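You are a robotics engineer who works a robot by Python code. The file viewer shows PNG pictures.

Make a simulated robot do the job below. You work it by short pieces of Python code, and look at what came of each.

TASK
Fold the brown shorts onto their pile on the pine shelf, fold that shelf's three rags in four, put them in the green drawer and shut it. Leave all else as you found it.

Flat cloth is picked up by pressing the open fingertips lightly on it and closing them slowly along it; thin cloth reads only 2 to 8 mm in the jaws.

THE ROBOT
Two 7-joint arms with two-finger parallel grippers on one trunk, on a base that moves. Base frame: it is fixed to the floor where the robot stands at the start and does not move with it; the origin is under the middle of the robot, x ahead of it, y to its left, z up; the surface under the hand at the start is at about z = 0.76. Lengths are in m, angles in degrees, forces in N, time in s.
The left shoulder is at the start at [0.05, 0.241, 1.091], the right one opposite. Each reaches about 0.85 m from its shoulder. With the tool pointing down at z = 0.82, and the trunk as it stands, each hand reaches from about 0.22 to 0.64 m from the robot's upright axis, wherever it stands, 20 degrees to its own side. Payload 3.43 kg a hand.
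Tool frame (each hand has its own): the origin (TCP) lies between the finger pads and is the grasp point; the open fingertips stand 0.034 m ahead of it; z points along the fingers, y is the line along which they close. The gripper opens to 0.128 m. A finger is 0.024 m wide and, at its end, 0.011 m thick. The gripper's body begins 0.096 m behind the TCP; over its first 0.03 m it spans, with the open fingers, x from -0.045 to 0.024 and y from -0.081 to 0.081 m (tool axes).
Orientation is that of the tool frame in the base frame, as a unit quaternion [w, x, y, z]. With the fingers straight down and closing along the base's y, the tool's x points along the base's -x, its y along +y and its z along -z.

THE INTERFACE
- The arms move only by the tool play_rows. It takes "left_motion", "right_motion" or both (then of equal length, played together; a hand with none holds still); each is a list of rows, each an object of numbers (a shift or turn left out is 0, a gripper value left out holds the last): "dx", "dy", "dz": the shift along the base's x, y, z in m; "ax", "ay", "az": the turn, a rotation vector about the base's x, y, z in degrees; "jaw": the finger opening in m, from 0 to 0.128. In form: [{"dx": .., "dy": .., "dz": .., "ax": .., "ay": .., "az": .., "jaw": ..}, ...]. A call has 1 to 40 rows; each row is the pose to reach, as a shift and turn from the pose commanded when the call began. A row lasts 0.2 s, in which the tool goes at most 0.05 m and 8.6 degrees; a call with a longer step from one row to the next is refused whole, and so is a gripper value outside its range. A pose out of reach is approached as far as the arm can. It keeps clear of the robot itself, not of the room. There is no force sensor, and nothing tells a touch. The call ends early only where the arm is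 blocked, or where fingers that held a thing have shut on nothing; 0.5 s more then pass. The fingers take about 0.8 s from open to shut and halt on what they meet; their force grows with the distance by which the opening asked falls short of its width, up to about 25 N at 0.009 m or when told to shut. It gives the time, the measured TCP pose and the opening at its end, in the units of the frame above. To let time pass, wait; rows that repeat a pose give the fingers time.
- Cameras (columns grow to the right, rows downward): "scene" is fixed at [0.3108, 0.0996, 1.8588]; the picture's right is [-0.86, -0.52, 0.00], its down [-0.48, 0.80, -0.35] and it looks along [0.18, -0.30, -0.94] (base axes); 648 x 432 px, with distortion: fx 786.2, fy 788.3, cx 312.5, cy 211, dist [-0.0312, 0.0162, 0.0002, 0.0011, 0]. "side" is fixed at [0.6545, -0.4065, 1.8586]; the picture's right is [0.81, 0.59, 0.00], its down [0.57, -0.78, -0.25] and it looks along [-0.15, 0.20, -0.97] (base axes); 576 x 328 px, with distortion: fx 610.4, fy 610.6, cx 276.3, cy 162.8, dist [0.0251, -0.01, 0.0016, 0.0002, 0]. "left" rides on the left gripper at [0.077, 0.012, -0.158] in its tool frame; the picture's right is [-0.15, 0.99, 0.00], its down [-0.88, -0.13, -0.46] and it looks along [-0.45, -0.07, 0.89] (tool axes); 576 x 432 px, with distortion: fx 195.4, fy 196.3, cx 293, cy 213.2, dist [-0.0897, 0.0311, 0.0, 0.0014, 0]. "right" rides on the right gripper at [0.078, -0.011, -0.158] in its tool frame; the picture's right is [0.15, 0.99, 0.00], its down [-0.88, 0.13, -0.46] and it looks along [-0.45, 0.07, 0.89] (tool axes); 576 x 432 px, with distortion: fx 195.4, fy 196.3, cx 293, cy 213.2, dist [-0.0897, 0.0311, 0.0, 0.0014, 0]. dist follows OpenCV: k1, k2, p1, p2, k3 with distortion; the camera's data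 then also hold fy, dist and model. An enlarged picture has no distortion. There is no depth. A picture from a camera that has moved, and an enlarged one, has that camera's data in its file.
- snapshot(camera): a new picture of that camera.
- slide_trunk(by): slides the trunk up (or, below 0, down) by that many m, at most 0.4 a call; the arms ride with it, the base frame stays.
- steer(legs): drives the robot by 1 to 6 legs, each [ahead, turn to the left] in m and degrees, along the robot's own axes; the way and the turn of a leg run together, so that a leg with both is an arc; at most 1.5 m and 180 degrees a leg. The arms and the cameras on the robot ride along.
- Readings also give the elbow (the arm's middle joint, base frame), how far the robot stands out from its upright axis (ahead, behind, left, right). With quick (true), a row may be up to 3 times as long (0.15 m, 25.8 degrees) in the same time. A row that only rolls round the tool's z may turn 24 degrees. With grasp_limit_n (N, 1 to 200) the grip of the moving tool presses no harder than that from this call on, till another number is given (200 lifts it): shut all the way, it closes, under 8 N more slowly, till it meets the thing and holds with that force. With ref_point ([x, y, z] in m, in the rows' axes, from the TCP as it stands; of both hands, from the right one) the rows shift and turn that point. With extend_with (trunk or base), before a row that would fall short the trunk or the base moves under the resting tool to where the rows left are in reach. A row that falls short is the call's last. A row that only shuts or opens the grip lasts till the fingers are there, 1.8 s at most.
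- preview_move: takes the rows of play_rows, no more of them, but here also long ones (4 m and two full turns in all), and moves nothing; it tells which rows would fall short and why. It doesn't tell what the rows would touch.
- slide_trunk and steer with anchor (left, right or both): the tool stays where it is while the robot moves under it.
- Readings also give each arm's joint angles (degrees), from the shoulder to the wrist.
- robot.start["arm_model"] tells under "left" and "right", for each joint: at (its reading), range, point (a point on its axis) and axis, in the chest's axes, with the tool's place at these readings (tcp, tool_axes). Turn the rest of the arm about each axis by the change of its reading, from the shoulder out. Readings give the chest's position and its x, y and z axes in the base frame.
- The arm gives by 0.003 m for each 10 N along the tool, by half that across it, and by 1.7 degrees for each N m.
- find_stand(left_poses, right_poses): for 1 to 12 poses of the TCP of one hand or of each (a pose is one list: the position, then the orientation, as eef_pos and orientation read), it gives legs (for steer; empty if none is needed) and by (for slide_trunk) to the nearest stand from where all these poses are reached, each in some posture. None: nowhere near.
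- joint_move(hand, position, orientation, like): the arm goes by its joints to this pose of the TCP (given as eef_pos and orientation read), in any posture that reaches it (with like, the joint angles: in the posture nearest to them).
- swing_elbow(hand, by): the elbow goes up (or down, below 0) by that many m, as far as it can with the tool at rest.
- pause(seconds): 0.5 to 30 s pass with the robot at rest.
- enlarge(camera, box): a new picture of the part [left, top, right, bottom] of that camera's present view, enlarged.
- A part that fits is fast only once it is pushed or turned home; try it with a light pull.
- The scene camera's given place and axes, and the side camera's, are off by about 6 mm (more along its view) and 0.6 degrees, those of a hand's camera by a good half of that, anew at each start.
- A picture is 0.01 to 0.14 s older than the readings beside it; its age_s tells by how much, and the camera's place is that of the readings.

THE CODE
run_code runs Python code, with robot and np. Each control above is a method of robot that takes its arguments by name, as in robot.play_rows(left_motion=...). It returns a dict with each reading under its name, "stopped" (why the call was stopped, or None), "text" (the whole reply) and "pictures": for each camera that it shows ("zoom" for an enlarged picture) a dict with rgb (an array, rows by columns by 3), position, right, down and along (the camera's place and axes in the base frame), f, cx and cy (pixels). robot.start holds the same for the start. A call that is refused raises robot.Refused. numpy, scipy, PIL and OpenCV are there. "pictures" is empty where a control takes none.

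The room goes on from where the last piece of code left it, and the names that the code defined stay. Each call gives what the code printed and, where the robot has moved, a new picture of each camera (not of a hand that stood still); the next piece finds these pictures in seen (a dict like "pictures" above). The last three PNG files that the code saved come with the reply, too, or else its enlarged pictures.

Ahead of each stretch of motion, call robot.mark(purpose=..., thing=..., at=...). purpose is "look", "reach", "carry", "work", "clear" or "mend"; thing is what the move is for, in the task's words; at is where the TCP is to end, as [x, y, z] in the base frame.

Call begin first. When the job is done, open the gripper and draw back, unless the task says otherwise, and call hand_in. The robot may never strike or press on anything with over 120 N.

Request:
begin()

```text
The code runs in /workdir/runs/start0.
t: 0.0
left_eef_pos: [0.439, 0.0344, 0.9828]
left_orientation: [0.0, 0.0, 1.0, 0.0]
left_finger_gap: 0.1281
left_joint angles: [107.1, 17.4, -88.6, 90.2, -73.6, 96.3, -106.1]
left_elbow: [0.338, 0.315, 1.18]
right_eef_pos: [0.366, -0.3524, 0.9764]
right_orientation: [-0.001, 0.0, 1.0, 0.0]
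right_finger_gap: 0.1281
right_joint angles: [-17.6, 117.2, 27.5, 116.2, -63.5, 85.3, -144.3]
right_elbow: [0.112, -0.513, 1.228]
trunk travel left (down, up): [-0.262, 0.139]
robot x, y, heading: [-0.0026, -0.0009, 0.0]
stands out: [0.48, 0.28, 0.37, 0.59]
chest position: [0.0, -0.0, 1.0909]
chest axes: [[1.0, 0.0, 0.0], [0.0, 1.0, 0.0], [0.0, 0.0, 1.0]]
at 0 s; pictures: scene, right, left, side
```

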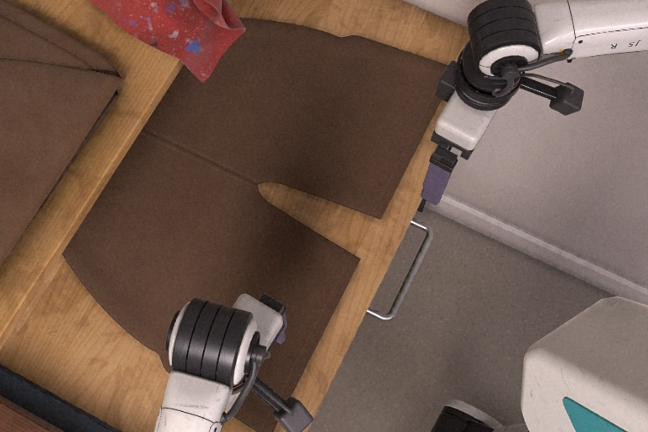

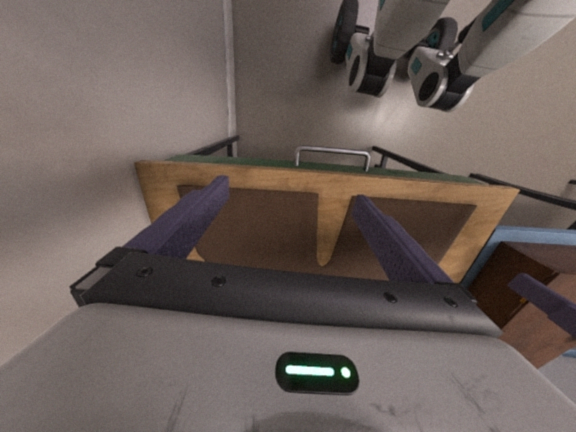

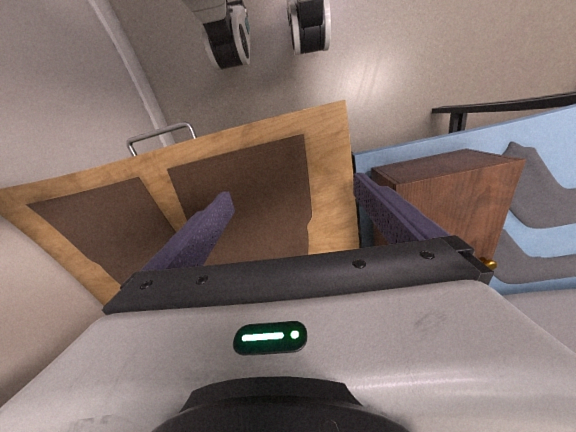

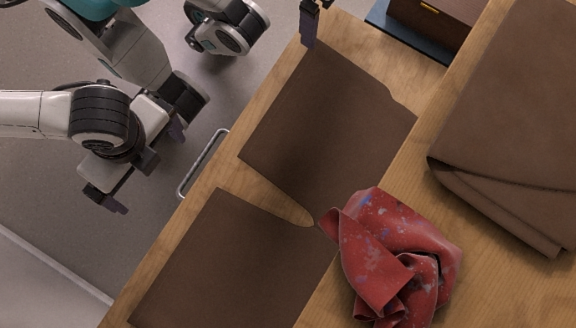

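```python
from PIL import Image
import cv2
print(robot.start.keys())
print(robot.start['text'])
print(robot.start['arm_model'])
for k,v in robot.start['pictures'].items():
    print(k, {a:b for a,b in v.items() if a!='rgb'})
def up(p,name,s=2):
    im=Image.fromarray(p['rgb']); im=im.resize((im.width*s,im.height*s),Image.LANCZOS); im.save(name)
up(robot.start['pictures']['scene'],'scene.png')
up(robot.start['pictures']['side'],'side.png')
up(robot.start['pictures']['right'],'right.png')
```

```text
dict_keys(['stopped', 'text', 't', 'left_eef_pos', 'left_orientation', 'left_finger_gap', 'left_joint angles', 'left_elbow', 'right_eef_pos', 'right_orientation', 'right_finger_gap', 'right_joint angles', 'right_elbow', 'trunk travel left (down, up)', 'robot x, y, heading', 'stands out', 'chest position', 'chest axes', 'pictures', 'arm_model'])
t: 0.0
left_eef_pos: [0.439, 0.0344, 0.9828]
left_orientation: [0.0, 0.0, 1.0, 0.0]
left_finger_gap: 0.1281
left_joint angles: [107.1, 17.4, -88.6, 90.2, -73.6, 96.3, -106.1]
left_elbow: [0.338, 0.315, 1.18]
right_eef_pos: [0.366, -0.3524, 0.9764]
right_orientation: [-0.001, 0.0, 1.0, 0.0]
right_finger_gap: 0.1281
right_joint angles: [-17.6, 117.2, 27.5, 116.2, -63.5, 85.3, -144.3]
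right_elbow: [0.112, -0.513, 1.228]
trunk travel left (down, up): [-0.262, 0.139]
robot x, y, heading: [-0.0026, -0.0009, 0.0]
stands out: [0.48, 0.28, 0.37, 0.59]
chest position: [0.0, -0.0, 1.0909]
chest axes: [[1.0, 0.0, 0.0], [0.0, 1.0, 0.0], [0.0, 0.0, 1.0]]
{'left': {'at': [107.07, 17.44, -88.56, 90.22, -73.56, 96.35, -106.07], 'range': [[-66.0, 170.0], [-23.0, 147.0], [-147.0, 147.0], [2.0, 144.0], [-164.0, 164.0], [-115.0, 115.0], [-172.0, 172.0]], 'point': [[0.05, 0.1767, 0.0], [0.05, 0.2411, 0.0], [0.1348, 0.269, 0.026], [0.3383, 0.315, 0.089], [0.383, 0.2292, 0.1053], [0.4392, 0.0344, 0.1279], [0.4392, 0.0344, 0.0729]], 'axis': [[0.0, -1.0, 0.0], [-0.2935, 0.0, 0.956], [-0.912, -0.2996, -0.28], [0.3006, -0.024, -0.9534], [-0.2755, 0.9549, -0.1109], [0.9608, 0.2771, -0.0009], [0.0008, 0.0006, 1.0]], 'slides': [False, False, False, False, False, False, False], 'tcp': [0.439, 0.0343, -0.1081], 'tool_axes': [[-1.0, -0.0003, 0.0008], [-0.0003, 1.0, -0.0006], [-0.0008, -0.0006, -1.0]]}, 'right': {'at': [-17.64, 117.2, 27.45, 116.16, -63.47, 85.3, -144.28], 'range': [[-66.0, 170.0], [-23.0, 147.0], [-147.0, 147.0], [2.0, 144.0], [-164.0, 164.0], [-115.0, 115.0], [-172.0, 172.0]], 'point': [[0.05, -0.1768, 0.0], [0.05, -0.2412, 0.0], [0.0629, -0.3239, 0.0405], [0.1123, -0.5126, 0.1375], [0.2011, -0.4709, 0.1384], [0.3662, -0.3524, 0.1216], [0.3662, -0.3524, 0.0666]], 'axis': [[0.0, -1.0, 0.0], [-0.953, 0.0, 0.303], [0.1385, -0.8894, 0.4357], [-0.2002, 0.4057, 0.8918], [0.8095, 0.5813, -0.0827], [-0.5832, 0.8123, 0.0005], [-0.0009, 0.0, -1.0]], 'slides': [False, False, False, False, False, False, False], 'tcp': [0.366, -0.3524, -0.1144], 'tool_axes': [[-1.0, 0.0007, 0.0009], [0.0007, 1.0, 0.0], [-0.0009, 0.0, -1.0]]}}
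scene {'position': array([0.3108, 0.0996, 1.8588]), 'right': array([-0.8569, -0.5155,  0.    ]), 'down': array([-0.4821,  0.8012, -0.3545]), 'along': array([ 0.1827, -0.3037, -0.9351]), 'f': 786.2, 'cx': 312.5, 'cy': 211.0, 'fy': 788.3, 'dist': array([-0.0312,  0.0162,  0.0002,  0.0011,  0.    ]), 'model': 'radial', 'age_s': 0.078}
right {'position': array([ 0.2884, -0.3625,  1.1345]), 'right': array([-1.465e-01,  9.892e-01,  9.000e-04]), 'down': array([0.8806, 0.13  , 0.4556]), 'along': array([ 0.4506,  0.0675, -0.8902]), 'f': 195.4, 'cx': 293.0, 'cy': 213.2, 'fy': 196.3, 'dist': array([-0.0897,  0.0311,  0.    ,  0.0014,  0.    ]), 'model': 'radial', 'age_s': 0.017}
left {'position': array([0.3617, 0.0456, 1.1418]), 'right': array([1.453e-01, 9.894e-01, 5.000e-04]), 'down': array([ 0.8807, -0.1296,  0.4556]), 'along': array([ 0.4508, -0.0657, -0.8901]), 'f': 195.4, 'cx': 293.0, 'cy': 213.2, 'fy': 196.3, 'dist': array([-0.0897,  0.0311,  0.    ,  0.0014,  0.    ]), 'model': 'radial', 'age_s': 0.019}
side {'position': array([ 0.6545, -0.4065,  1.8586]), 'right': array([0.8073, 0.5901, 0.    ]), 'down': array([ 0.571 , -0.7812, -0.2525]), 'along': array([-0.149 ,  0.2038, -0.9676]), 'f': 610.4, 'cx': 276.3, 'cy': 162.8, 'fy': 610.6, 'dist': array([ 0.0251, -0.01  ,  0.0016,  0.0002,  0.    ]), 'model': 'radial', 'age_s': 0.067}
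at 0 s; pictures: scene.png, side.png, right.png
```

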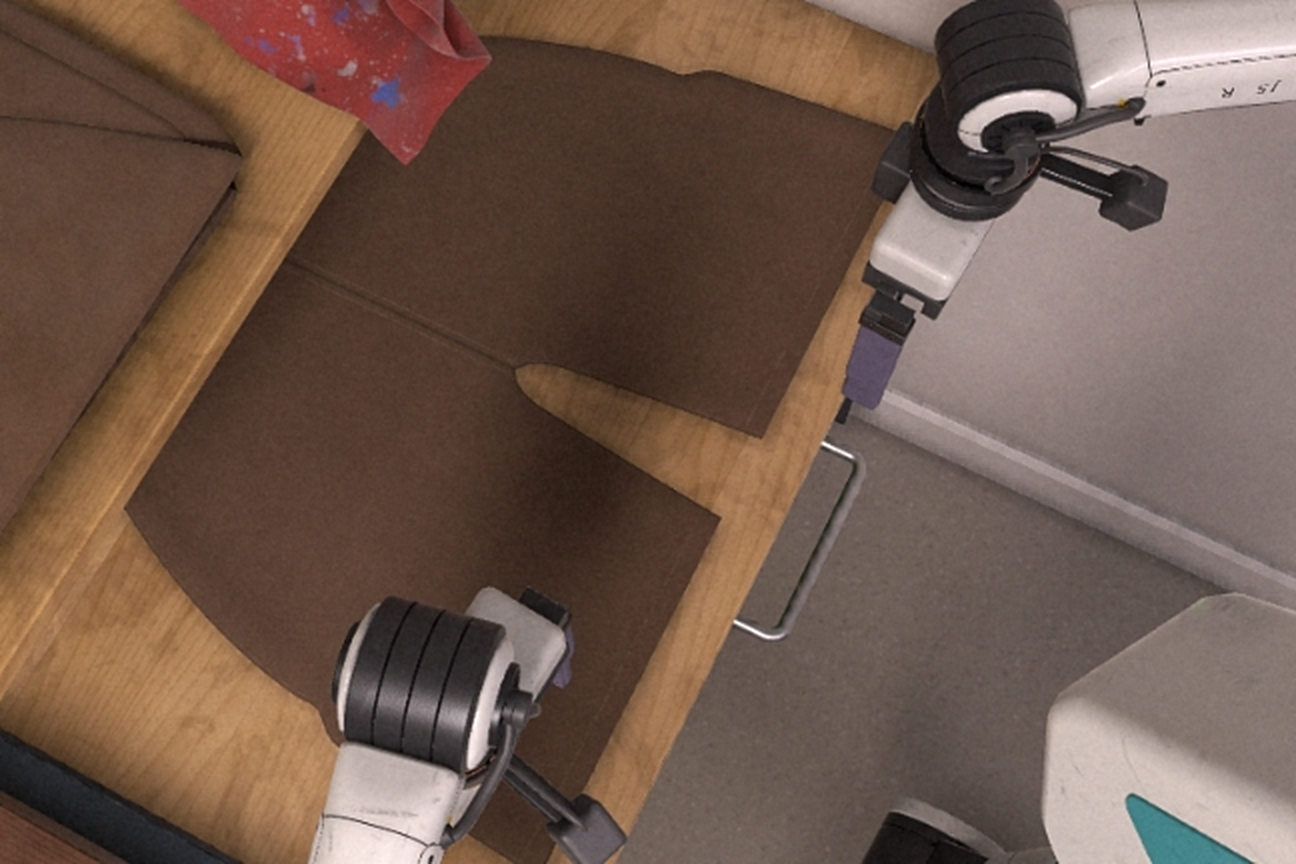

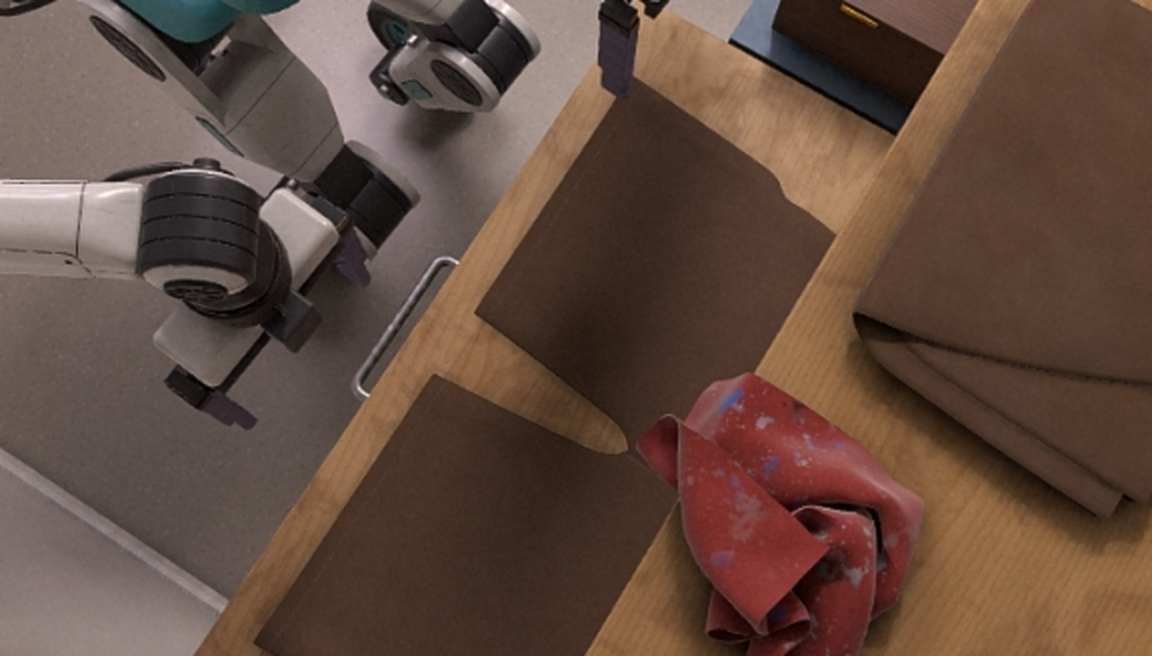

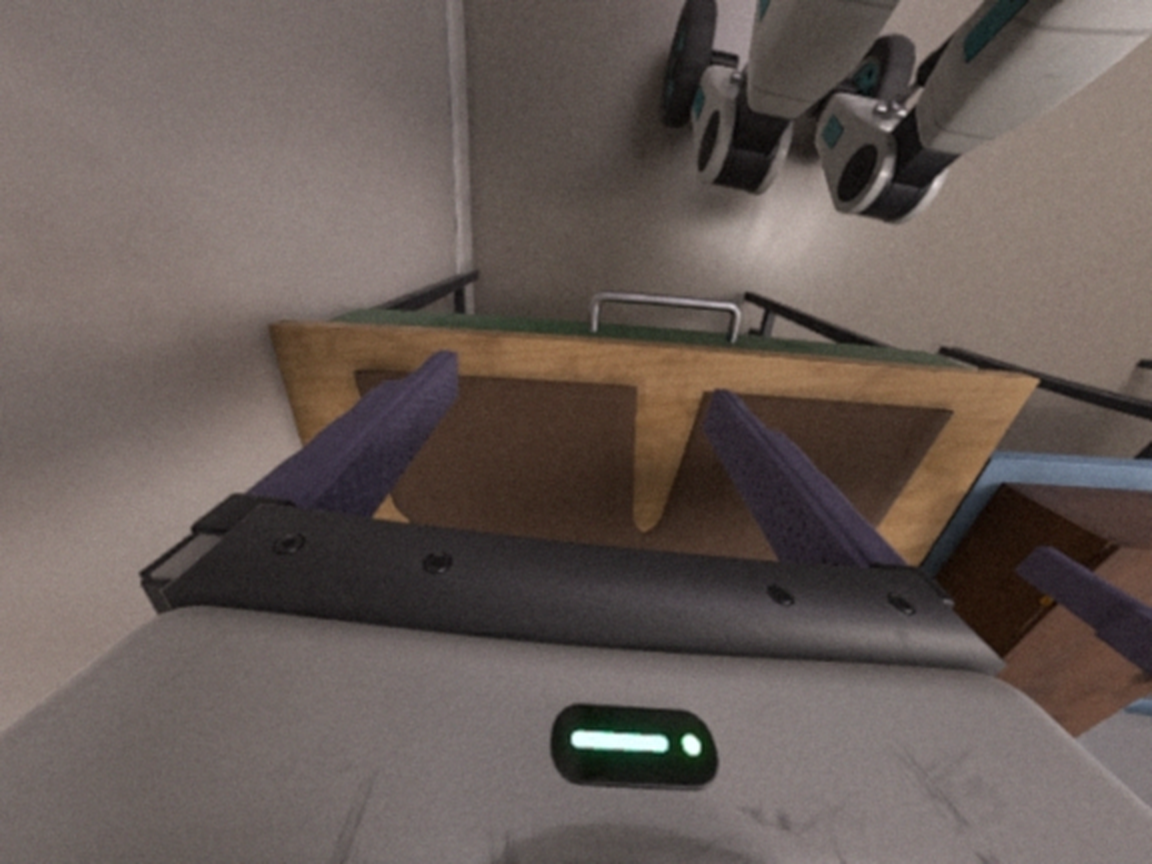

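```python
def Kof(p):
    return np.array([[p['f'],0,p['cx']],[0,p.get('fy',p['f']),p['cy']],[0,0,1.]])
def Dof(p):
    d=p.get('dist',None)
    return np.zeros(5) if d is None else np.array(d,float)
def Rof(p): return np.stack([p['right'],p['down'],p['along']],1)
def ray(p,uv):
    n=cv2.undistortPoints(np.array([[uv]],float),Kof(p),Dof(p),).reshape(2)
    n=cv2.undistortPointsIter(np.array([[uv]],float),Kof(p),Dof(p),None,None,(cv2.TERM_CRITERIA_COUNT|cv2.TERM_CRITERIA_EPS,100,1e-9)).reshape(2) if hasattr(cv2,'undistortPointsIter') else n
    d=Rof(p)@np.array([n[0],n[1],1.]); return np.array(p['position'],float),d/np.linalg.norm(d)
def onz(p,uv,z):
    o,d=ray(p,uv); return o+d*(z-o[2])/d[2]
def proj(p,X):
    X=np.atleast_2d(np.array(X,float)); c=(X-p['position'])@Rof(p)
    x=c[:,0]/c[:,2]; y=c[:,1]/c[:,2]; k1,k2,p1,p2,k3=Dof(p); r2=x*x+y*y
    rad=1+k1*r2+k2*r2**2+k3*r2**3
    xd=x*rad+2*p1*x*y+p2*(r2+2*x*x); yd=y*rad+p1*(r2+2*y*y)+2*p2*x*y
    K=Kof(p); out=np.stack([K[0,0]*xd+K[0,2],K[1,1]*yd+K[1,2]],1)
    out[c[:,2]<=0]=-1e4
    return out
def tri(*obs):
    A=np.zeros((3,3));b=np.zeros(3);rs=[]
    for p,uv in obs:
        o,d=ray(p,uv);M=np.eye(3)-np.outer(d,d);A+=M;b+=M@o;rs.append((o,M))
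    X=np.linalg.solve(A,b); return X,[float(np.linalg.norm(M@(X-o))) for o,M in rs]
np.set_printoptions(precision=4,suppress=True)
S=robot.start['pictures']['scene'];D=robot.start['pictures']['side'];R0=robot.start['pictures']['right'];L0=robot.start['pictures']['left']
for n,a,b in [('crotch',(258,185),(313.5,224)),('Linner',(360,259),(237.5,156.5)),('Rinner',(381.5,218.5),(217,187)),('pile',(120.5,78),(427,157)),('rag',(203,82),(318,223)),('handleL',(388,317),(221,129)),('handleR',(430,229),(178,194))]:
    print(n,tri((S,a),(D,b)))
def ortho(p,z,x0,x1,y0,y1,res=0.001):
    # picture: up = +x, left = +y
    xs=np.arange(x1,x0,-res); ys=np.arange(y1,y0,-res)
    XX,YY=np.meshgrid(xs,ys,indexing='ij')
    uv=proj(p,np.stack([XX.ravel(),YY.ravel(),np.full(XX.size,z)],1)).reshape(*XX.shape,2).astype(np.float32)
    im=cv2.remap(p['rgb'],uv[...,0],uv[...,1],cv2.INTER_CUBIC)
    return im
def grid(im,x0,x1,y0,y1,res=0.001,step=0.05):
    im=im.copy()
    for x in np.arange(np.ceil(x0/step)*step,x1,step):
        r=int(round((x1-x)/res)); 
        ov=im.copy(); cv2.line(ov,(0,r),(im.shape[1],r),(255,255,255),1); im=cv2.addWeighted(ov,0.25,im,0.75,0)
        cv2.putText(im,'%.2f'%x,(2,r-2),cv2.FONT_HERSHEY_SIMPLEX,0.4,(255,255,0),1)
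    for y in np.arange(np.ceil(y0/step)*step,y1,step):
        c=int(round((y1-y)/res)); 
        ov=im.copy(); cv2.line(ov,(c,0),(c,im.shape[0]),(255,255,255),1); im=cv2.addWeighted(ov,0.25,im,0.75,0)
        cv2.putText(im,'%.2f'%y,(c-15,12),cv2.FONT_HERSHEY_SIMPLEX,0.4,(255,255,0),1)
    return im
def og(p,z,name,box=(0.25,1.15,-0.8,0.4),res=0.001,gain=1.3):
    im=ortho(p,z,*box,res); im=np.clip(im.astype(float)*gain,0,255).astype(np.uint8)
    Image.fromarray(grid(im,*box,res)).save(name)
og(S,0.76,'o1.png');og(D,0.76,'o2.png')
```

```text
crotch (array([ 0.6075, -0.2359,  0.803 ]), [0.0019883142456346265, 0.001988314245634759])
Linner (array([ 0.4256, -0.2162,  0.7976]), [0.002589337337439663, 0.002589337337439639])
Rinner (array([ 0.4298, -0.2833,  0.8003]), [0.0035457021370735144, 0.0035457021370734515])
pile (array([ 0.687 , -0.1493,  1.1637]), [0.0005906319716483883, 0.0005906319716484798])
rag (array([ 0.6437, -0.2528,  1.045 ]), [0.025981327256970662, 0.025981327256970776])
handleL (array([ 0.3534, -0.1797,  0.7349]), [0.0024210578327643834, 0.0024210578327642663])
handleR (array([ 0.3656, -0.3295,  0.7366]), [0.003576980742338173, 0.0035769807423382287])
at 0 s; pictures: o1.png, o2.png
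```

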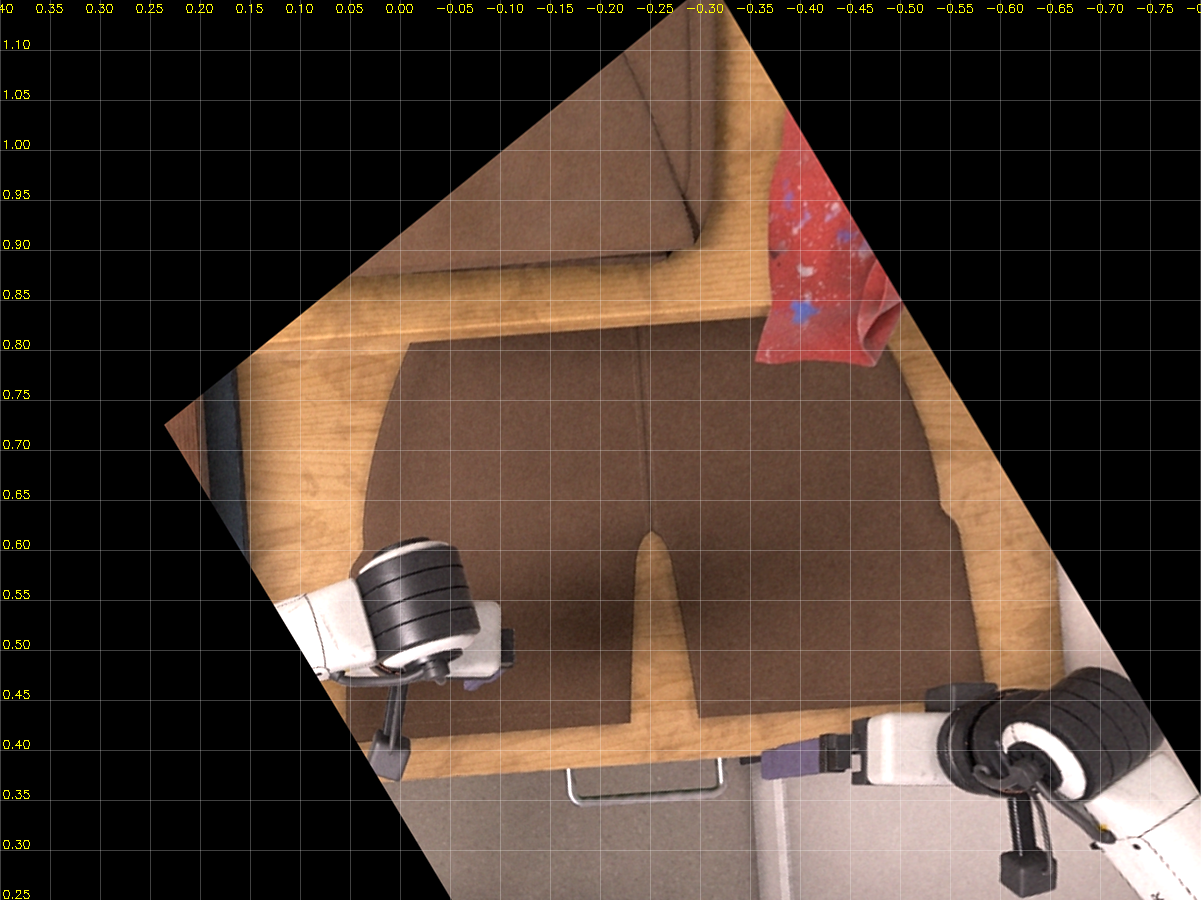

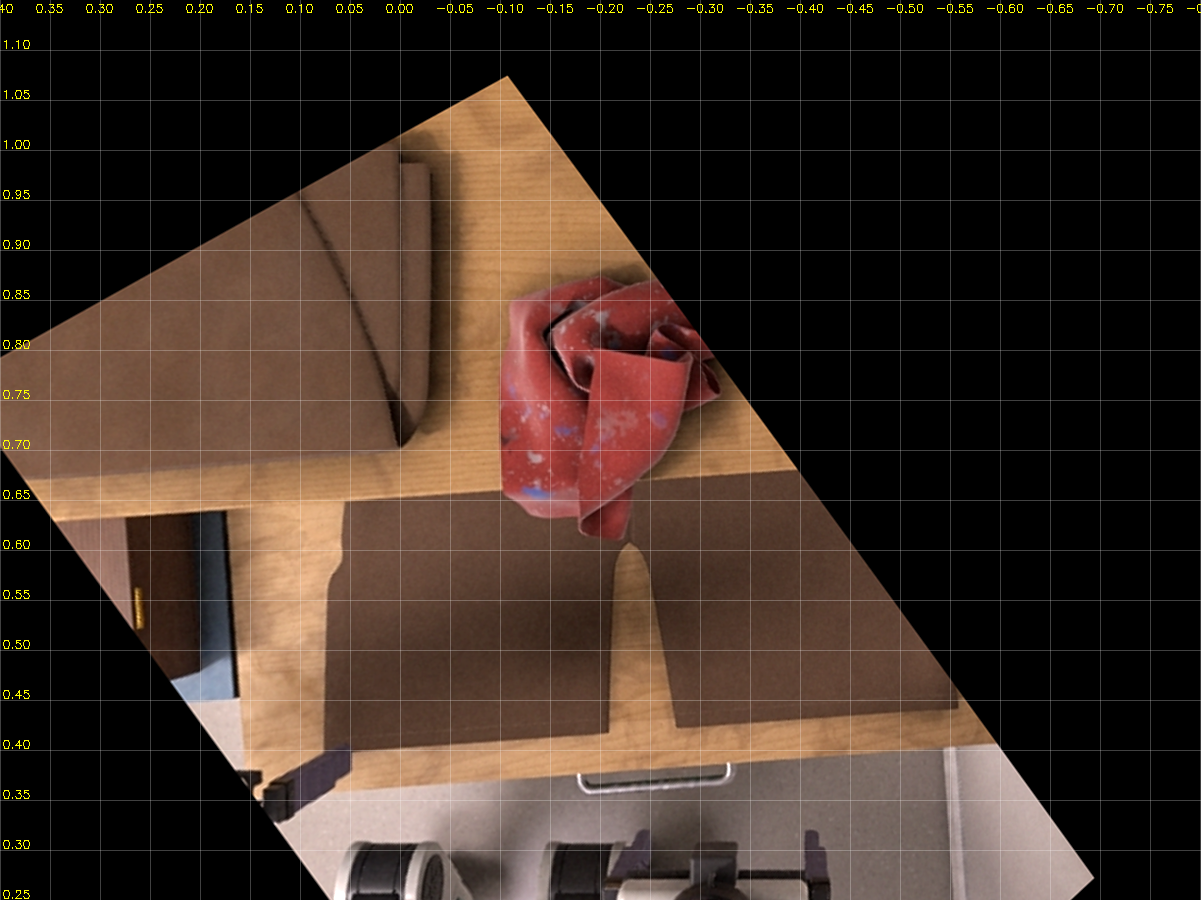

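```python
z1=robot.enlarge(camera='side',box=[300,170,500,328])
z2=robot.enlarge(camera='side',box=[380,0,576,270])
z3=robot.enlarge(camera='scene',box=[0,0,270,180])
print({a:b for a,b in z1['pictures']['zoom'].items() if a!='rgb'}, z1['pictures']['zoom']['rgb'].shape)
```

```text
{'position': array([ 0.6545, -0.4065,  1.8586]), 'right': array([0.8073, 0.5901, 0.    ]), 'down': array([ 0.571 , -0.7812, -0.2525]), 'along': array([-0.149 ,  0.2038, -0.9676]), 'f': 1263.6, 'cx': 32.7, 'cy': -14.6, 'age_s': 0.067} (326, 576, 3)
at 0 s; pictures: 002_zoom.png, 003_zoom.png, 004_zoom.png
```

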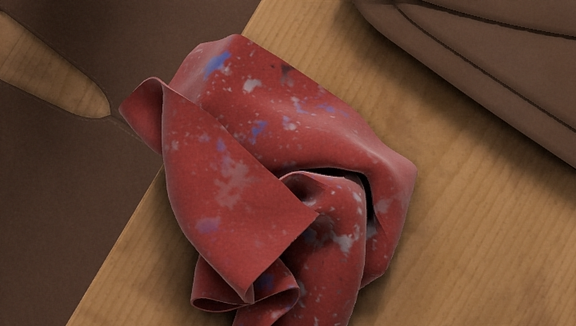

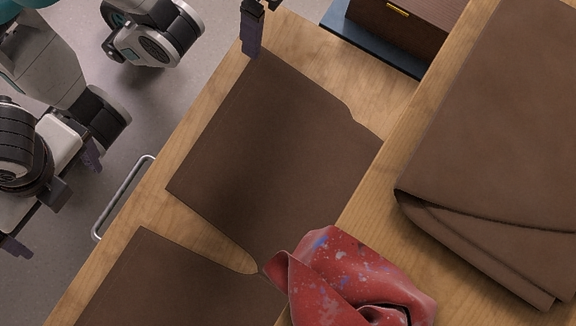

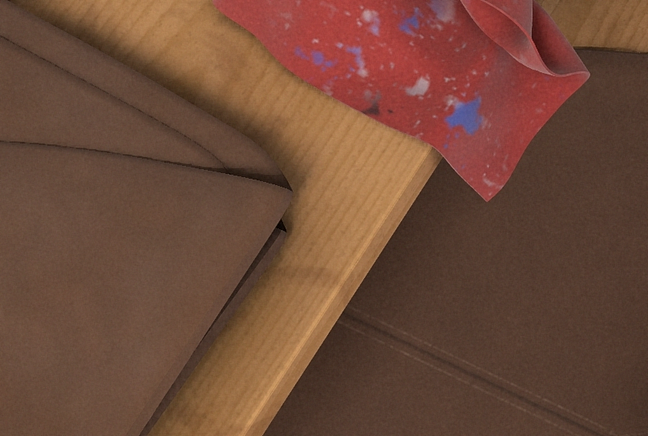

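```python
up(L0,'left.png')
for z in [1.08,1.1,1.12,1.14]:
    print(z,[onz(S,u,z) for u in [(0,349),(183,63)]],[onz(D,u,z) for u in [(488,0),(294,328)]])
print('hand cams')
print(tri((R0,(318.5,193)),(L0,(139,177))), tri((R0,(323,266)),(S,(258,185))), tri((R0,(318.5,193)),(S,(381.5,218.5))),tri((R0,(318.5,193)),(D,(217,187))))
print(tri((R0,(476,205)),(L0,(304,134))),tri((R0,(179,186)),(L0,(28,204))), tri((R0,(519,189)),(L0,(345,100))), tri((R0,(135,161)),(L0,(0,188))))
og(S,1.14,'o1.png',box=(0.5,1.1,-0.6,0.3));og(D,1.14,'o2.png',box=(0.5,1.1,-0.6,0.3))
```

```text
1.08 [array([0.6549, 0.1337, 1.08  ]), array([ 0.683 , -0.2316,  1.08  ])] [array([0.6355, 0.1257, 1.08  ]), array([ 0.6758, -0.3989,  1.08  ])]
1.1 [array([0.646 , 0.1328, 1.1   ]), array([ 0.6734, -0.2231,  1.1   ])] [array([0.636, 0.112, 1.1  ]), array([ 0.6753, -0.3991,  1.1   ])]
1.12 [array([0.6372, 0.132 , 1.12  ]), array([ 0.6638, -0.2146,  1.12  ])] [array([0.6365, 0.0983, 1.12  ]), array([ 0.6747, -0.3993,  1.12  ])]
1.14 [array([0.6284, 0.1311, 1.14  ]), array([ 0.6543, -0.2061,  1.14  ])] [array([0.637 , 0.0846, 1.14  ]), array([ 0.6742, -0.3995,  1.14  ])]
hand cams
(array([ 0.4236, -0.2895,  0.7619]), [0.0002650105947162442, 0.0002650105947160619]) (array([ 0.6108, -0.2435,  0.7701]), [0.005328569320869657, 0.005328569320869526]) (array([ 0.4253, -0.2933,  0.7716]), [0.005155746270955059, 0.005155746270955035]) (array([ 0.4249, -0.2825,  0.7577]), [0.0061672429518376684, 0.006167242951837636])
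(array([0.3965, 0.0608, 0.7647]), [0.0002936216352913693, 0.00029362163529150087]) (array([ 0.4467, -0.575 ,  0.7614]), [0.002702058289121565, 0.002702058289121711]) (array([0.3501, 0.139 , 0.7587]), [0.00037989084281175834, 0.0003798908428116199]) (array([ 0.42  , -0.7077,  0.697 ]), [0.009233290675592995, 0.009233290675593052])
at 0 s; pictures: left.png, o1.png, o2.png
```

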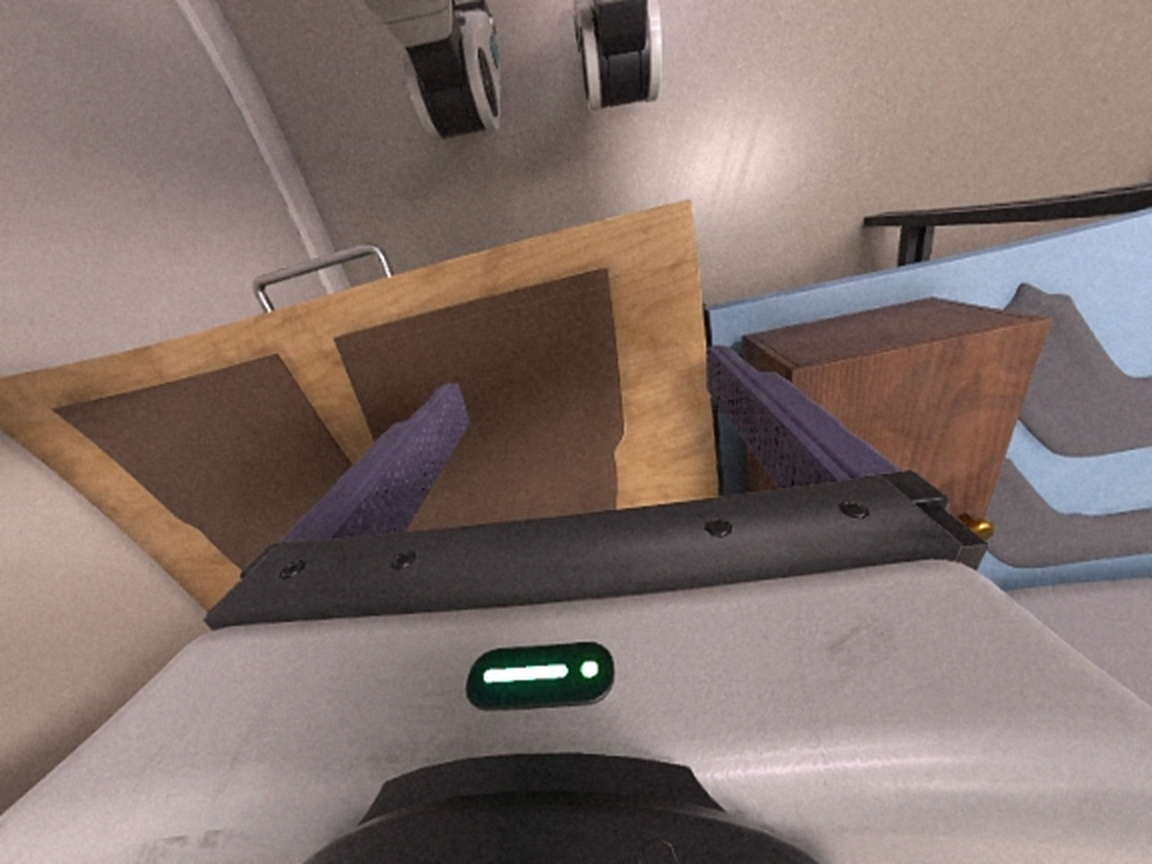

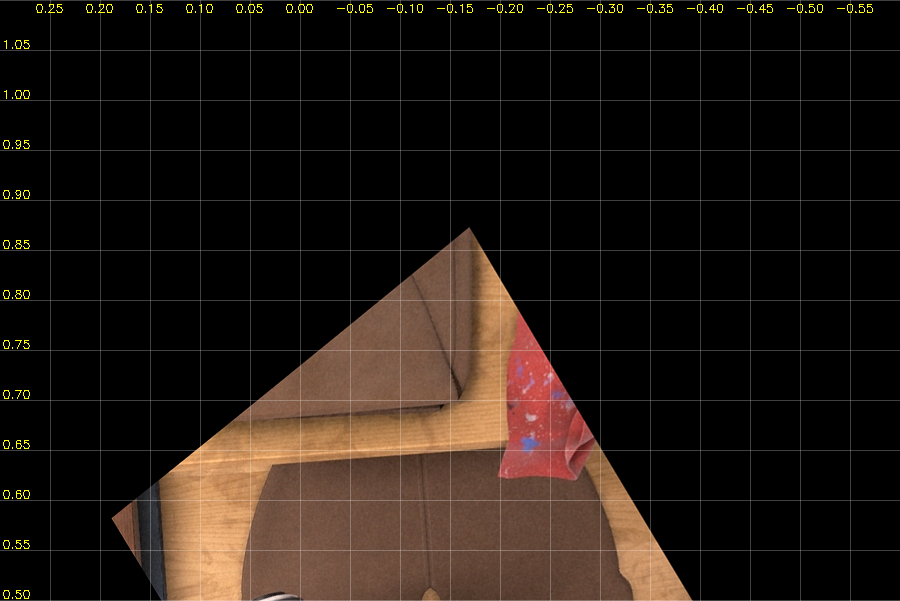

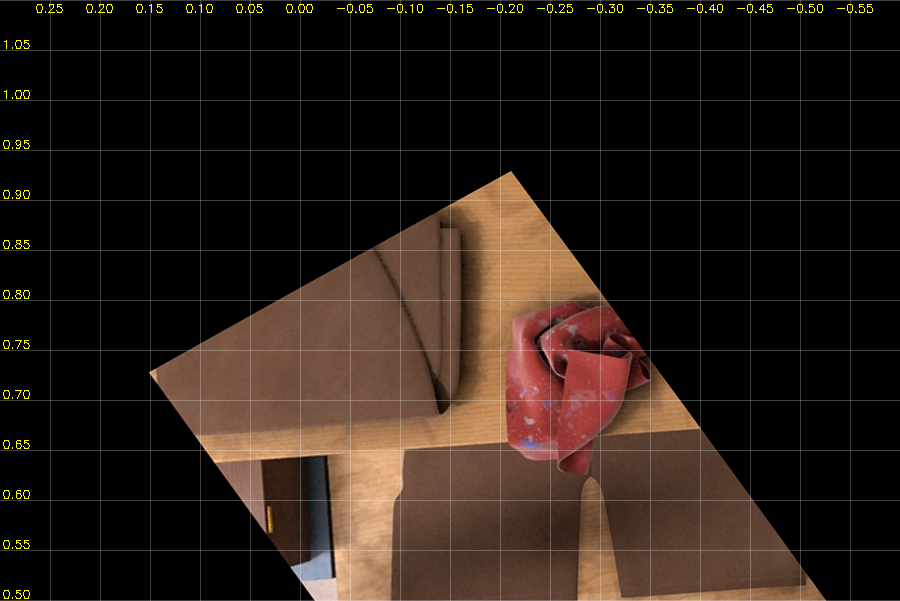

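```python
from scipy.spatial.transform import Rotation as Rot, Slerp
def q2R(q): return Rot.from_quat([q[1],q[2],q[3],q[0]])
def R2q(R):
    q=R.as_quat(); return [float(q[3]),float(q[0]),float(q[1]),float(q[2])]
DOWN=q2R([0,0,1,0])
def ori(tilt=0,az=0,roll=0):
    # fingers tilted from straight down by tilt toward azimuth az; roll turns about the fingers (as a turn about +z when upright)
    return Rot.from_euler('z',az,degrees=True)*Rot.from_euler('y',-tilt,degrees=True)*Rot.from_euler('z',roll,degrees=True)*DOWN
state={'last':robot.start}
cmd={h:[np.array(robot.start[h+'_eef_pos']),q2R(robot.start[h+'_orientation']),0.128] for h in ('left','right')}
def sync(r,hands=('left','right')):
    for h in hands:
        cmd[h][0]=np.array(r[h+'_eef_pos']);cmd[h][1]=q2R(r[h+'_orientation'])
def brief(r):
    print('t',r.get('t'),'stopped',r['stopped'],'base',r.get('robot x, y, heading'),'chest',r.get('chest position'),'out',r.get('stands out'))
    for h in ('left','right'):
        if h+'_eef_pos' in r:
            print(' ',h,r[h+'_eef_pos'],'z_t',q2R(r[h+'_orientation']).apply([0,0,1]).round(2),'gap',r[h+'_finger_gap'],'elbow',r[h+'_elbow'],'q',r[h+'_joint angles'])
def seg(a,b,n,ease=False):
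    # a,b = (pos,Rot,jaw)
    sl=Slerp([0,1],Rot.concatenate([a[1],b[1]])); out=[]
    for i in range(1,n+1):
        s=i/n
        if ease: s=0.5*s+0.5*(3*s*s-2*s**3)
        out.append((a[0]+(np.array(b[0])-a[0])*s,sl(s),a[2]+(b[2]-a[2])*s))
    return out
def nsteps(a,b,v=0.04,w=7.5):
    return max(1,int(np.ceil(max(np.linalg.norm(np.array(b[0])-a[0])/v,np.degrees((b[1]*a[1].inv()).magnitude())/w)-1e-9)))
def path(h,wps,start=None,v=0.04,w=7.5):
    cur=tuple(start or cmd[h]); out=[]
    for wp in wps:
        b=(np.array(wp[0],float) if wp[0] is not None else cur[0],wp[1] if len(wp)>1 and wp[1] is not None else cur[1],wp[2] if len(wp)>2 and wp[2] is not None else cur[2])
        n=nsteps(cur,b,v,w)
        if len(wp)>3 and wp[3]: n=max(wp[3],nsteps(cur,b,0.049,8.5))
        out+=seg(cur,b,n); cur=b
    return out
def rows(h,poses):
    p0,R0_,_=cmd[h]; out=[]
    for p,R,j in poses:
        d=p-p0; a=(R*R0_.inv()).as_rotvec(degrees=True)
        out.append(dict(dx=float(d[0]),dy=float(d[1]),dz=float(d[2]),ax=float(a[0]),ay=float(a[1]),az=float(a[2]),jaw=float(np.clip(j,0,0.128))))
    return out
def pad(L,R):
    if L and R:
        n=max(len(L),len(R)); L=L+[L[-1]]*(n-len(L)); R=R+[R[-1]]*(n-len(R))
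    return L,R
def prev(L=None,R=None):
    L,R=pad(L,R); kw={}
    n=len(L or R); idx=list(range(n)) if n<=40 else sorted(set(np.linspace(0,n-1,40).round().astype(int)))
    if L: kw['left_motion']=rows('left',[L[i] for i in idx])
    if R: kw['right_motion']=rows('right',[R[i] for i in idx])
    r=robot.preview_move(**kw); print(r['text']); return r
def play(L=None,R=None,quiet=False,**kw0):
    L,R=pad(L,R); n=len(L or R)
    for i in range(0,n,40):
        kw=dict(kw0)
        if L: kw['left_motion']=rows('left',L[i:i+40])
        if R: kw['right_motion']=rows('right',R[i:i+40])
        r=robot.play_rows(**kw); state['last']=r
        if L: cmd['left']=list(L[i:i+40][-1])
        if R: cmd['right']=list(R[i:i+40][-1])
        bad=r['stopped'] is not None
        for h,P in (('left',L),('right',R)):
            if P and np.linalg.norm(np.array(r[h+'_eef_pos'])-cmd[h][0])>0.012: bad=True
        if bad:
            print('!!!',r['text']); sync(r,[h for h,P in (('left',L),('right',R)) if P]); state['bad']=True; return r
    state['bad']=False
    if not quiet: brief(r)
    return r
# wall
print('wall foot',onz(R0,(237,20),0),onz(R0,(237,130),0),onz(S,(425,208),0),onz(S,(600,298),0))
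print('table corners',onz(R0,(135,161),0.76),onz(R0,(519,189),0.76),onz(L0,(345,100),0.76),onz(R0,(151,221),0.76),onz(L0,(359,247),0.76))
P=path('right',[([0.50,-0.33,1.33],ori(40))])
r=prev(R=P); print(r.keys())
```

```text
wall foot [-0.0678 -0.6721  0.    ] [ 0.4047 -0.6539  0.    ] [ 0.434  -0.6579  0.    ] [-0.042  -0.6713  0.    ]
table corners [ 0.4091 -0.6625  0.76  ] [0.3495 0.1374 0.76  ] [0.3505 0.1386 0.76  ] [ 0.5455 -0.6544  0.76  ] [0.6697 0.1632 0.76  ]
every row is in reach
dict_keys(['stopped', 'text', 'every row is in reach', 'pictures'])
at 0 s; pictures: scene, side
```

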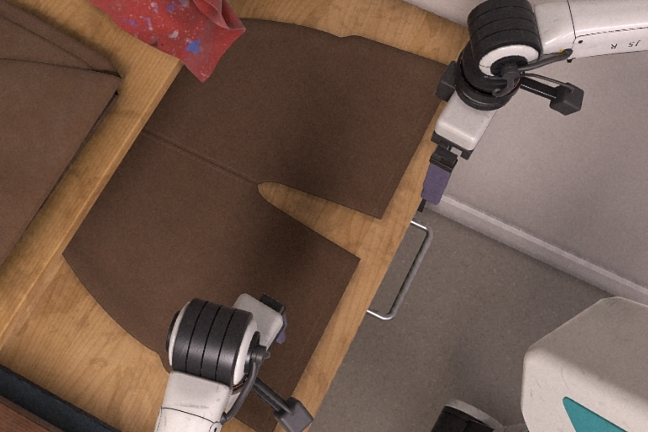

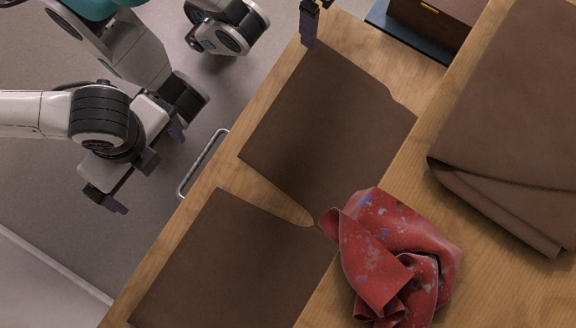

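```python
tgt=[0.47,-0.10,1.33]
P=path('left',[(tgt,ori(42,-12))])
r=prev(L=P)
if r['text'].startswith('every'):
    robot.mark(purpose='look',thing='pine shelf, pile and rags',at=tgt)
    r=play(L=P)
    L1=r['pictures']['left'] if r['pictures'] else robot.snapshot(camera='left')['pictures']['left']
    Image.fromarray(cv2.resize(L1['rgb'][::-1,::-1],None,fx=2,fy=2,interpolation=cv2.INTER_CUBIC)).save('l.png')
```

```text
every row is in reach
t 2.5 stopped None base [-0.0026, -0.0009, 0.0] chest [0.0001, -0.0001, 1.0908] out [0.52, 0.28, 0.3, 0.59]
  left [0.4695, -0.1009, 1.3301] z_t [ 0.65 -0.14 -0.75] gap 0.1281 elbow [0.233, 0.161, 1.329] q [141.5, -11.4, -76.1, 43.5, -87.0, 98.7, -132.2]
  right [0.3661, -0.3525, 0.9763] z_t [-0.  0. -1.] gap 0.1281 elbow [0.112, -0.513, 1.228] q [-17.7, 117.2, 27.5, 116.2, -63.5, 85.3, -144.3]
at 2 s; pictures: scene, left, side, l.png
```

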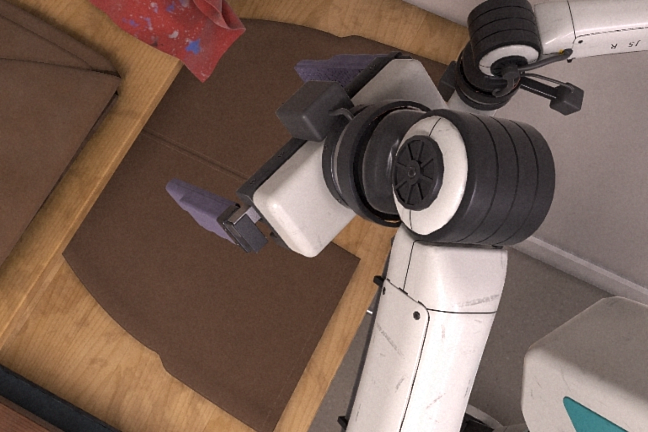

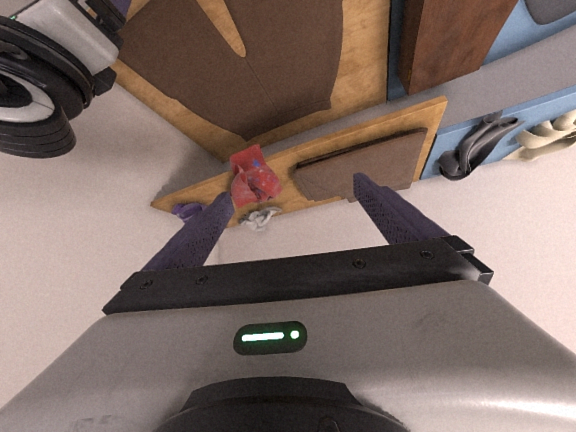

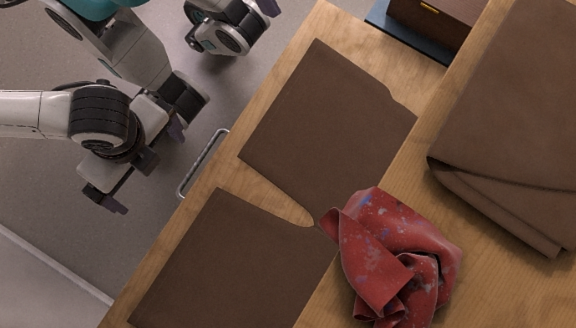

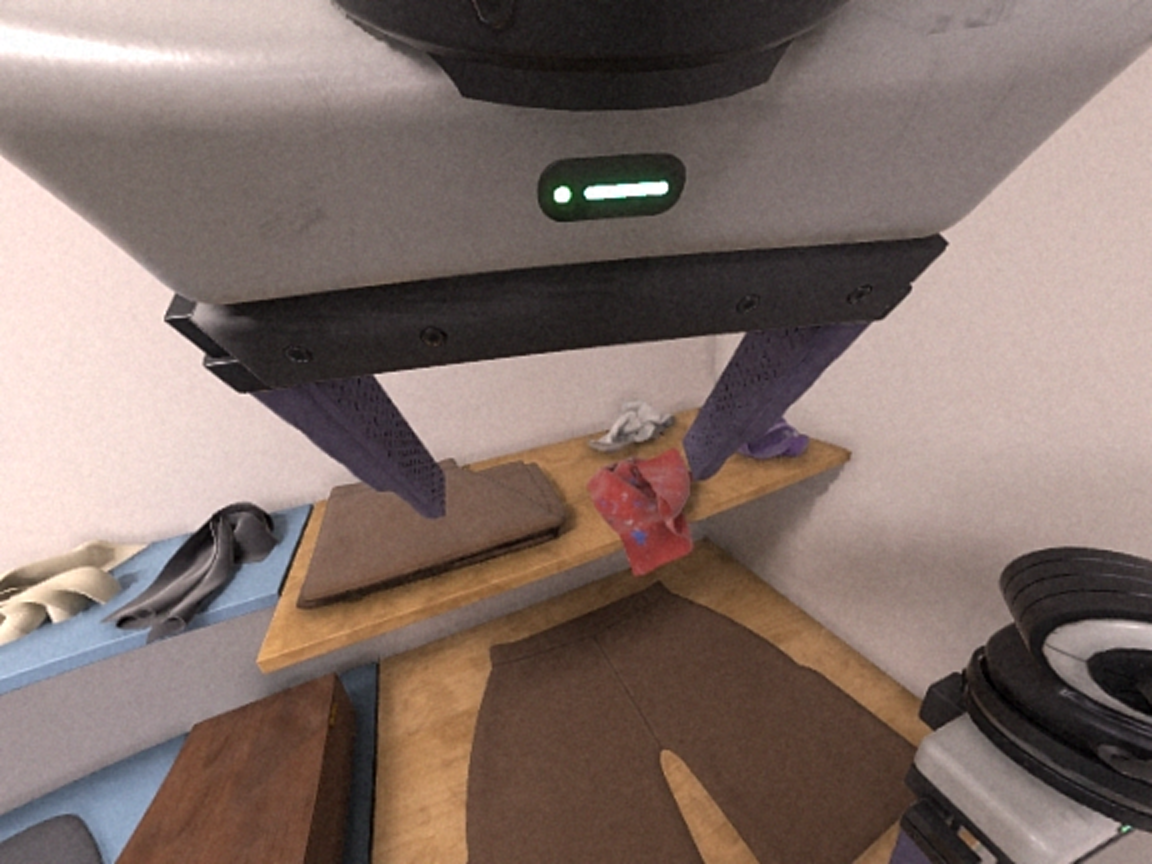

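```python
def zoom(cam,box,name=None,flip=None,s=2):
    p=robot.enlarge(camera=cam,box=box)['pictures']['zoom']
    if name:
        im=p['rgb']
        if flip is None: flip=cam in('left','right')
        if flip: im=im[::-1,::-1]
        Image.fromarray(cv2.resize(np.ascontiguousarray(im),None,fx=s,fy=s,interpolation=cv2.INTER_CUBIC)).save(name)
    return p
Zp=zoom('left',[285,105,450,225],'a.png')
Zr=zoom('left',[145,135,295,245],'b.png')
Zs=zoom('left',[100,0,420,200],'c.png')
S1=seen['scene'];D1=seen['side']
```

```text
at 2 s; pictures: a.png, b.png, c.png
```

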